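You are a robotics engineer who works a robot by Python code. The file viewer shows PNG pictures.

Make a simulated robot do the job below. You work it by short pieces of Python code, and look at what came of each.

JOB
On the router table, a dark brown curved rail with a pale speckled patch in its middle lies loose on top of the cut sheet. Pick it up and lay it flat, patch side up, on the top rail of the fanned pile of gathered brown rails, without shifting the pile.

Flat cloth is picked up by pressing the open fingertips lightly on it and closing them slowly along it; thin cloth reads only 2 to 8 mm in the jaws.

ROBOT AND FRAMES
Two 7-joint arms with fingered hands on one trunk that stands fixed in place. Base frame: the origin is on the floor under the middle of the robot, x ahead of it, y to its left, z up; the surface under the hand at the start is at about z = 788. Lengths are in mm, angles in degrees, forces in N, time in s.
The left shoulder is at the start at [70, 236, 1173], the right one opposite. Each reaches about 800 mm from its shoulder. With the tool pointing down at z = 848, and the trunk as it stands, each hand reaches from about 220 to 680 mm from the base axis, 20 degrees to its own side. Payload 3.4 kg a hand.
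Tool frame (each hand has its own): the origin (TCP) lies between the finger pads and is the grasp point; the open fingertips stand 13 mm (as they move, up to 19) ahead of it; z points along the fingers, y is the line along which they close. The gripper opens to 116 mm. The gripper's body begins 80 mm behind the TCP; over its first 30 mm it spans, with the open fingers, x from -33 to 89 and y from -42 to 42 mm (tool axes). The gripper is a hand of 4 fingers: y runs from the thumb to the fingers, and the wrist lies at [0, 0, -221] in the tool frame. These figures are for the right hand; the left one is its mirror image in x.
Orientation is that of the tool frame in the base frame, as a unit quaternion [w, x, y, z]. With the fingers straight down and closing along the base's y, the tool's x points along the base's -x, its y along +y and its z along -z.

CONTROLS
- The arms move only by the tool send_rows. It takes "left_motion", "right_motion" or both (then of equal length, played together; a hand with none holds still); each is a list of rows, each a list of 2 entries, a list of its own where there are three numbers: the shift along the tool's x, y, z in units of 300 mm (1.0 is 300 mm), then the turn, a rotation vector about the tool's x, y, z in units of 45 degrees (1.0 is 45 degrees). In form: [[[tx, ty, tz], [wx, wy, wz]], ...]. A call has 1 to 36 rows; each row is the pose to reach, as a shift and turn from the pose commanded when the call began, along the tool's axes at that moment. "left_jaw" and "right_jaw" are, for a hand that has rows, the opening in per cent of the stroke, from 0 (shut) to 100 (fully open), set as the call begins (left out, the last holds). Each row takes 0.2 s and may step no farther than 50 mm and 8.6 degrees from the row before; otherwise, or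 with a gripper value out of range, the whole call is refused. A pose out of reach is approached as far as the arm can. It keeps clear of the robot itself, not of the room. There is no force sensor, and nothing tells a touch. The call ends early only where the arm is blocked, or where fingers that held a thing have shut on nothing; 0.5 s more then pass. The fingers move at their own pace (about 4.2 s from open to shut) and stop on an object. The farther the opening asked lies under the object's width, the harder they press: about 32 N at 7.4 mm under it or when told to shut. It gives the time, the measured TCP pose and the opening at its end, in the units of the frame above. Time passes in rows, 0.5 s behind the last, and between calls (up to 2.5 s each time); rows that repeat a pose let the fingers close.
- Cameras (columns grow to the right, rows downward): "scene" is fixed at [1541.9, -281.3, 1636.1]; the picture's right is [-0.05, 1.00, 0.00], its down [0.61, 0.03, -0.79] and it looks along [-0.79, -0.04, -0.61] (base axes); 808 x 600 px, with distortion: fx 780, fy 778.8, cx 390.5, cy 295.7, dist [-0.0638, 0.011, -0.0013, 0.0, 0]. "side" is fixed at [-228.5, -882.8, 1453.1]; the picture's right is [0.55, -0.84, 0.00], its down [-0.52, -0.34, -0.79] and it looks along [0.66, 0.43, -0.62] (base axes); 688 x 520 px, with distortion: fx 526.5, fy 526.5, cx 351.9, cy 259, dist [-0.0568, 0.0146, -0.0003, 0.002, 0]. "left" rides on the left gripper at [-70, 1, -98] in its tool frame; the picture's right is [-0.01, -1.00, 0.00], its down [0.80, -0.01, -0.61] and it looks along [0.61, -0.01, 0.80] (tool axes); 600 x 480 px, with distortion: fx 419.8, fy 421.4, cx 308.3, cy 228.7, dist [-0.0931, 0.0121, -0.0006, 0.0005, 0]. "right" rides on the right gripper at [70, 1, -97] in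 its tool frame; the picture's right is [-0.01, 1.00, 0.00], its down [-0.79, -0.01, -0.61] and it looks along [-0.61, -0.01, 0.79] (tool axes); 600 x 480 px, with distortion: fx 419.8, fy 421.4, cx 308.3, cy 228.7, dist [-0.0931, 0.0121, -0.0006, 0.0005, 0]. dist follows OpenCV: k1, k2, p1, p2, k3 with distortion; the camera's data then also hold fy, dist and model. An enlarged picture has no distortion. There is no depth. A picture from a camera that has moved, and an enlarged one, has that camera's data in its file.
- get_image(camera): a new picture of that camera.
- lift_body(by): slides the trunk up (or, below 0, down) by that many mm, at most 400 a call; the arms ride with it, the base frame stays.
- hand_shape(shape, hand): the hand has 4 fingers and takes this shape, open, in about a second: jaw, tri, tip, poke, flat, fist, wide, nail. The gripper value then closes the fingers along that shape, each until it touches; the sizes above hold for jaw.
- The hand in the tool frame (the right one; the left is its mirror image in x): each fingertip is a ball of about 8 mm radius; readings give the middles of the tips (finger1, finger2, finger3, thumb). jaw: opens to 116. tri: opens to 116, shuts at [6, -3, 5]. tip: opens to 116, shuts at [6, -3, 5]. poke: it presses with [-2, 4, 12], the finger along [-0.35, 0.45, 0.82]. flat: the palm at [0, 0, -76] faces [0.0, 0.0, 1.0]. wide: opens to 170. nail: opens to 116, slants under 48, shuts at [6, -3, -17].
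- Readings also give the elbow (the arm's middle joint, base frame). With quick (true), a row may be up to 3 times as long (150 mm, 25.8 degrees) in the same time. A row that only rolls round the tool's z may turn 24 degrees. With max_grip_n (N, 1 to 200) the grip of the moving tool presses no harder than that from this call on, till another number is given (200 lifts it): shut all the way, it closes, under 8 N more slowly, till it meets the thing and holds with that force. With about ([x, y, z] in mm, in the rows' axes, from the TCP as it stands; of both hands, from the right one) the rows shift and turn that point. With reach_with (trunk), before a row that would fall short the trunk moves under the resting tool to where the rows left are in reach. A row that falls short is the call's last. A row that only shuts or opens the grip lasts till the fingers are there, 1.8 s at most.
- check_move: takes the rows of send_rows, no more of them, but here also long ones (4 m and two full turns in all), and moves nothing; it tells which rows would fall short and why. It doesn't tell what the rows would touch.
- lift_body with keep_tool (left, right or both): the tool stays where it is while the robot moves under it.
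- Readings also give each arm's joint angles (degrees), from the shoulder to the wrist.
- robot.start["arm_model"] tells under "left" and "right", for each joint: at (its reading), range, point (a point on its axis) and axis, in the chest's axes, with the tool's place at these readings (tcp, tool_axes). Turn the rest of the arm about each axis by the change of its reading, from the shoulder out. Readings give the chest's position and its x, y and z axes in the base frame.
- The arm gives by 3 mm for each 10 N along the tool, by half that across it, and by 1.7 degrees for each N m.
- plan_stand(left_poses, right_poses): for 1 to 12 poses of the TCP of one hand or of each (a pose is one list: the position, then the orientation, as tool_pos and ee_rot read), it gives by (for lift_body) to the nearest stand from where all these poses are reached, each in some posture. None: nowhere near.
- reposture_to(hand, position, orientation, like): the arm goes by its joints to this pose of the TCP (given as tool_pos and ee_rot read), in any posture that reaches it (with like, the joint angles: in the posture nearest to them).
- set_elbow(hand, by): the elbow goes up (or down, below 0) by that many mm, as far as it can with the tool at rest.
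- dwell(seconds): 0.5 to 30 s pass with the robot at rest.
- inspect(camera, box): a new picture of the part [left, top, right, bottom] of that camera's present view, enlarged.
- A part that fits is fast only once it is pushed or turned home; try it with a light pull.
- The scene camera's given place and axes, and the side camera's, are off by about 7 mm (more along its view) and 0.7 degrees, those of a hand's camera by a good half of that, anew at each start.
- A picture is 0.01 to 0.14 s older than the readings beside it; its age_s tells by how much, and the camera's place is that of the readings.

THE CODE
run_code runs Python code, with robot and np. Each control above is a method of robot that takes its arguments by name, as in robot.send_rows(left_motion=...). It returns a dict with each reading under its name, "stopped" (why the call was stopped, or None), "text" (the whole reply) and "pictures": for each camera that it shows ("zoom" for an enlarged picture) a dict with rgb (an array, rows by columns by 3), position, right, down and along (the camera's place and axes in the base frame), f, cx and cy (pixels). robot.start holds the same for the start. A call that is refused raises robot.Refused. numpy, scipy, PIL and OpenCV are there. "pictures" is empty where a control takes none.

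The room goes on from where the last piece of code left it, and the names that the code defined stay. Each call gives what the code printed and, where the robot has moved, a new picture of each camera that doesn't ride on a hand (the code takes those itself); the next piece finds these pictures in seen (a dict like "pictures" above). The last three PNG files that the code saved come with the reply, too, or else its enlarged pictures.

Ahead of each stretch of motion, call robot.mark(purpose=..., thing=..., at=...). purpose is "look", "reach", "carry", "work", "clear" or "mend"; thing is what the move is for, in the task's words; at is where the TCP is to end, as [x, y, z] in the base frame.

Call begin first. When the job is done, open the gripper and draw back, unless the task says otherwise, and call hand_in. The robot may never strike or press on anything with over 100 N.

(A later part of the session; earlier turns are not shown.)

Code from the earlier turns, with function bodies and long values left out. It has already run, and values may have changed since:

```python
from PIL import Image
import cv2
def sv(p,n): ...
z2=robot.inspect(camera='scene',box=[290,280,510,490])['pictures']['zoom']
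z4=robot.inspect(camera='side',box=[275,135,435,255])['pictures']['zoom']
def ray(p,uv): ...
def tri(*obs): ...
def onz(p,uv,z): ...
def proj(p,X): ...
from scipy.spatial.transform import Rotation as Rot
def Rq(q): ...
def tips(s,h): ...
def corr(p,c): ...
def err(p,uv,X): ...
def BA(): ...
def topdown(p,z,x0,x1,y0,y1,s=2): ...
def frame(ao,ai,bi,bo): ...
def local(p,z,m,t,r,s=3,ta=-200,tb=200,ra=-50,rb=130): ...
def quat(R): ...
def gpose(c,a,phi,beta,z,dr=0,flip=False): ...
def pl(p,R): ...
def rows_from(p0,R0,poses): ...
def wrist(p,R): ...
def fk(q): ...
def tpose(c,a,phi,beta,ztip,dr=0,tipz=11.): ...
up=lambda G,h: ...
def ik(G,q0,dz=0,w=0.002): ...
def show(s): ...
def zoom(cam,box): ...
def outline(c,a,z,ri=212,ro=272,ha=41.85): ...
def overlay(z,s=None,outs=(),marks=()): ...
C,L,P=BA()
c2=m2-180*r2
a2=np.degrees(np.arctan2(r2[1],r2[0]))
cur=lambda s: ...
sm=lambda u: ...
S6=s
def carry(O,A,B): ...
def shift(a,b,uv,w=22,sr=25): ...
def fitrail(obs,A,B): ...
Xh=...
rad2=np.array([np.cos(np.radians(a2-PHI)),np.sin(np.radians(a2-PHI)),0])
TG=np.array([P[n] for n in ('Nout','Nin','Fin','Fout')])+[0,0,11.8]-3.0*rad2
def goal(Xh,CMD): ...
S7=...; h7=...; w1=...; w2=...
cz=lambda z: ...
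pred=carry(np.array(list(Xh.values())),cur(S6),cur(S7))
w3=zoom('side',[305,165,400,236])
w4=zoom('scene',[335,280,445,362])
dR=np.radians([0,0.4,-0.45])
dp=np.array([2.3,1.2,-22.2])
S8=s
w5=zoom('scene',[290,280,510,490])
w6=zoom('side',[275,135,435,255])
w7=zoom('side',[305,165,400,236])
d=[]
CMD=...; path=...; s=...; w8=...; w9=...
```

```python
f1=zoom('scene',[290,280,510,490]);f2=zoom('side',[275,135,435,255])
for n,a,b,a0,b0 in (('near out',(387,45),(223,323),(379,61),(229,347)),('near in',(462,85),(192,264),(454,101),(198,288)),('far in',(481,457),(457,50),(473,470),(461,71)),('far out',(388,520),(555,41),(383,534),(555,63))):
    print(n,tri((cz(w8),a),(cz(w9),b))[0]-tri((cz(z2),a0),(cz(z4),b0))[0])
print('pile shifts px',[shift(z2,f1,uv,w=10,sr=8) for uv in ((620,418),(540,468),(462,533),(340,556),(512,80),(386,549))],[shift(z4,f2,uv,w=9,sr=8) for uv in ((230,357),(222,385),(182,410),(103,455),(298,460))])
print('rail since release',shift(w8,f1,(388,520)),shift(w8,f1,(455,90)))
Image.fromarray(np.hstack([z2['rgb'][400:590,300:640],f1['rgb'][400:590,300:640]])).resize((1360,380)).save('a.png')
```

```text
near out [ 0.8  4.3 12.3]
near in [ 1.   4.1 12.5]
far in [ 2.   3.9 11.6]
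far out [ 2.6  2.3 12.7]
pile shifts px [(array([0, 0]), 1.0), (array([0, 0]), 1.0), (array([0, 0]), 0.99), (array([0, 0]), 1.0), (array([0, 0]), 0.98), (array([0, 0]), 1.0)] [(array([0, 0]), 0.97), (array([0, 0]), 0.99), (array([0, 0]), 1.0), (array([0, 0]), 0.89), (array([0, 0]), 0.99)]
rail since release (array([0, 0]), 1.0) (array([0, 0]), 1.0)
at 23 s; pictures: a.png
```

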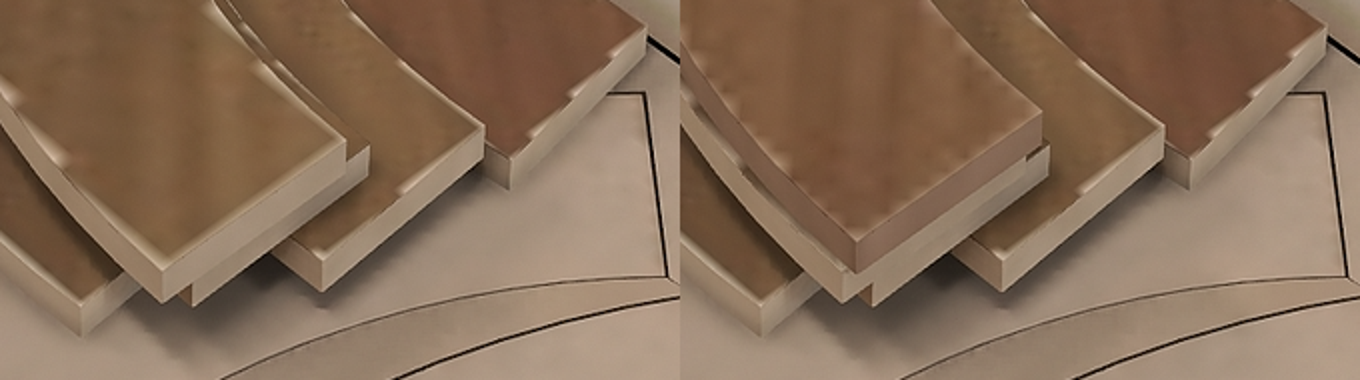

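Request:
hand_in()

```text
Handed in.
```

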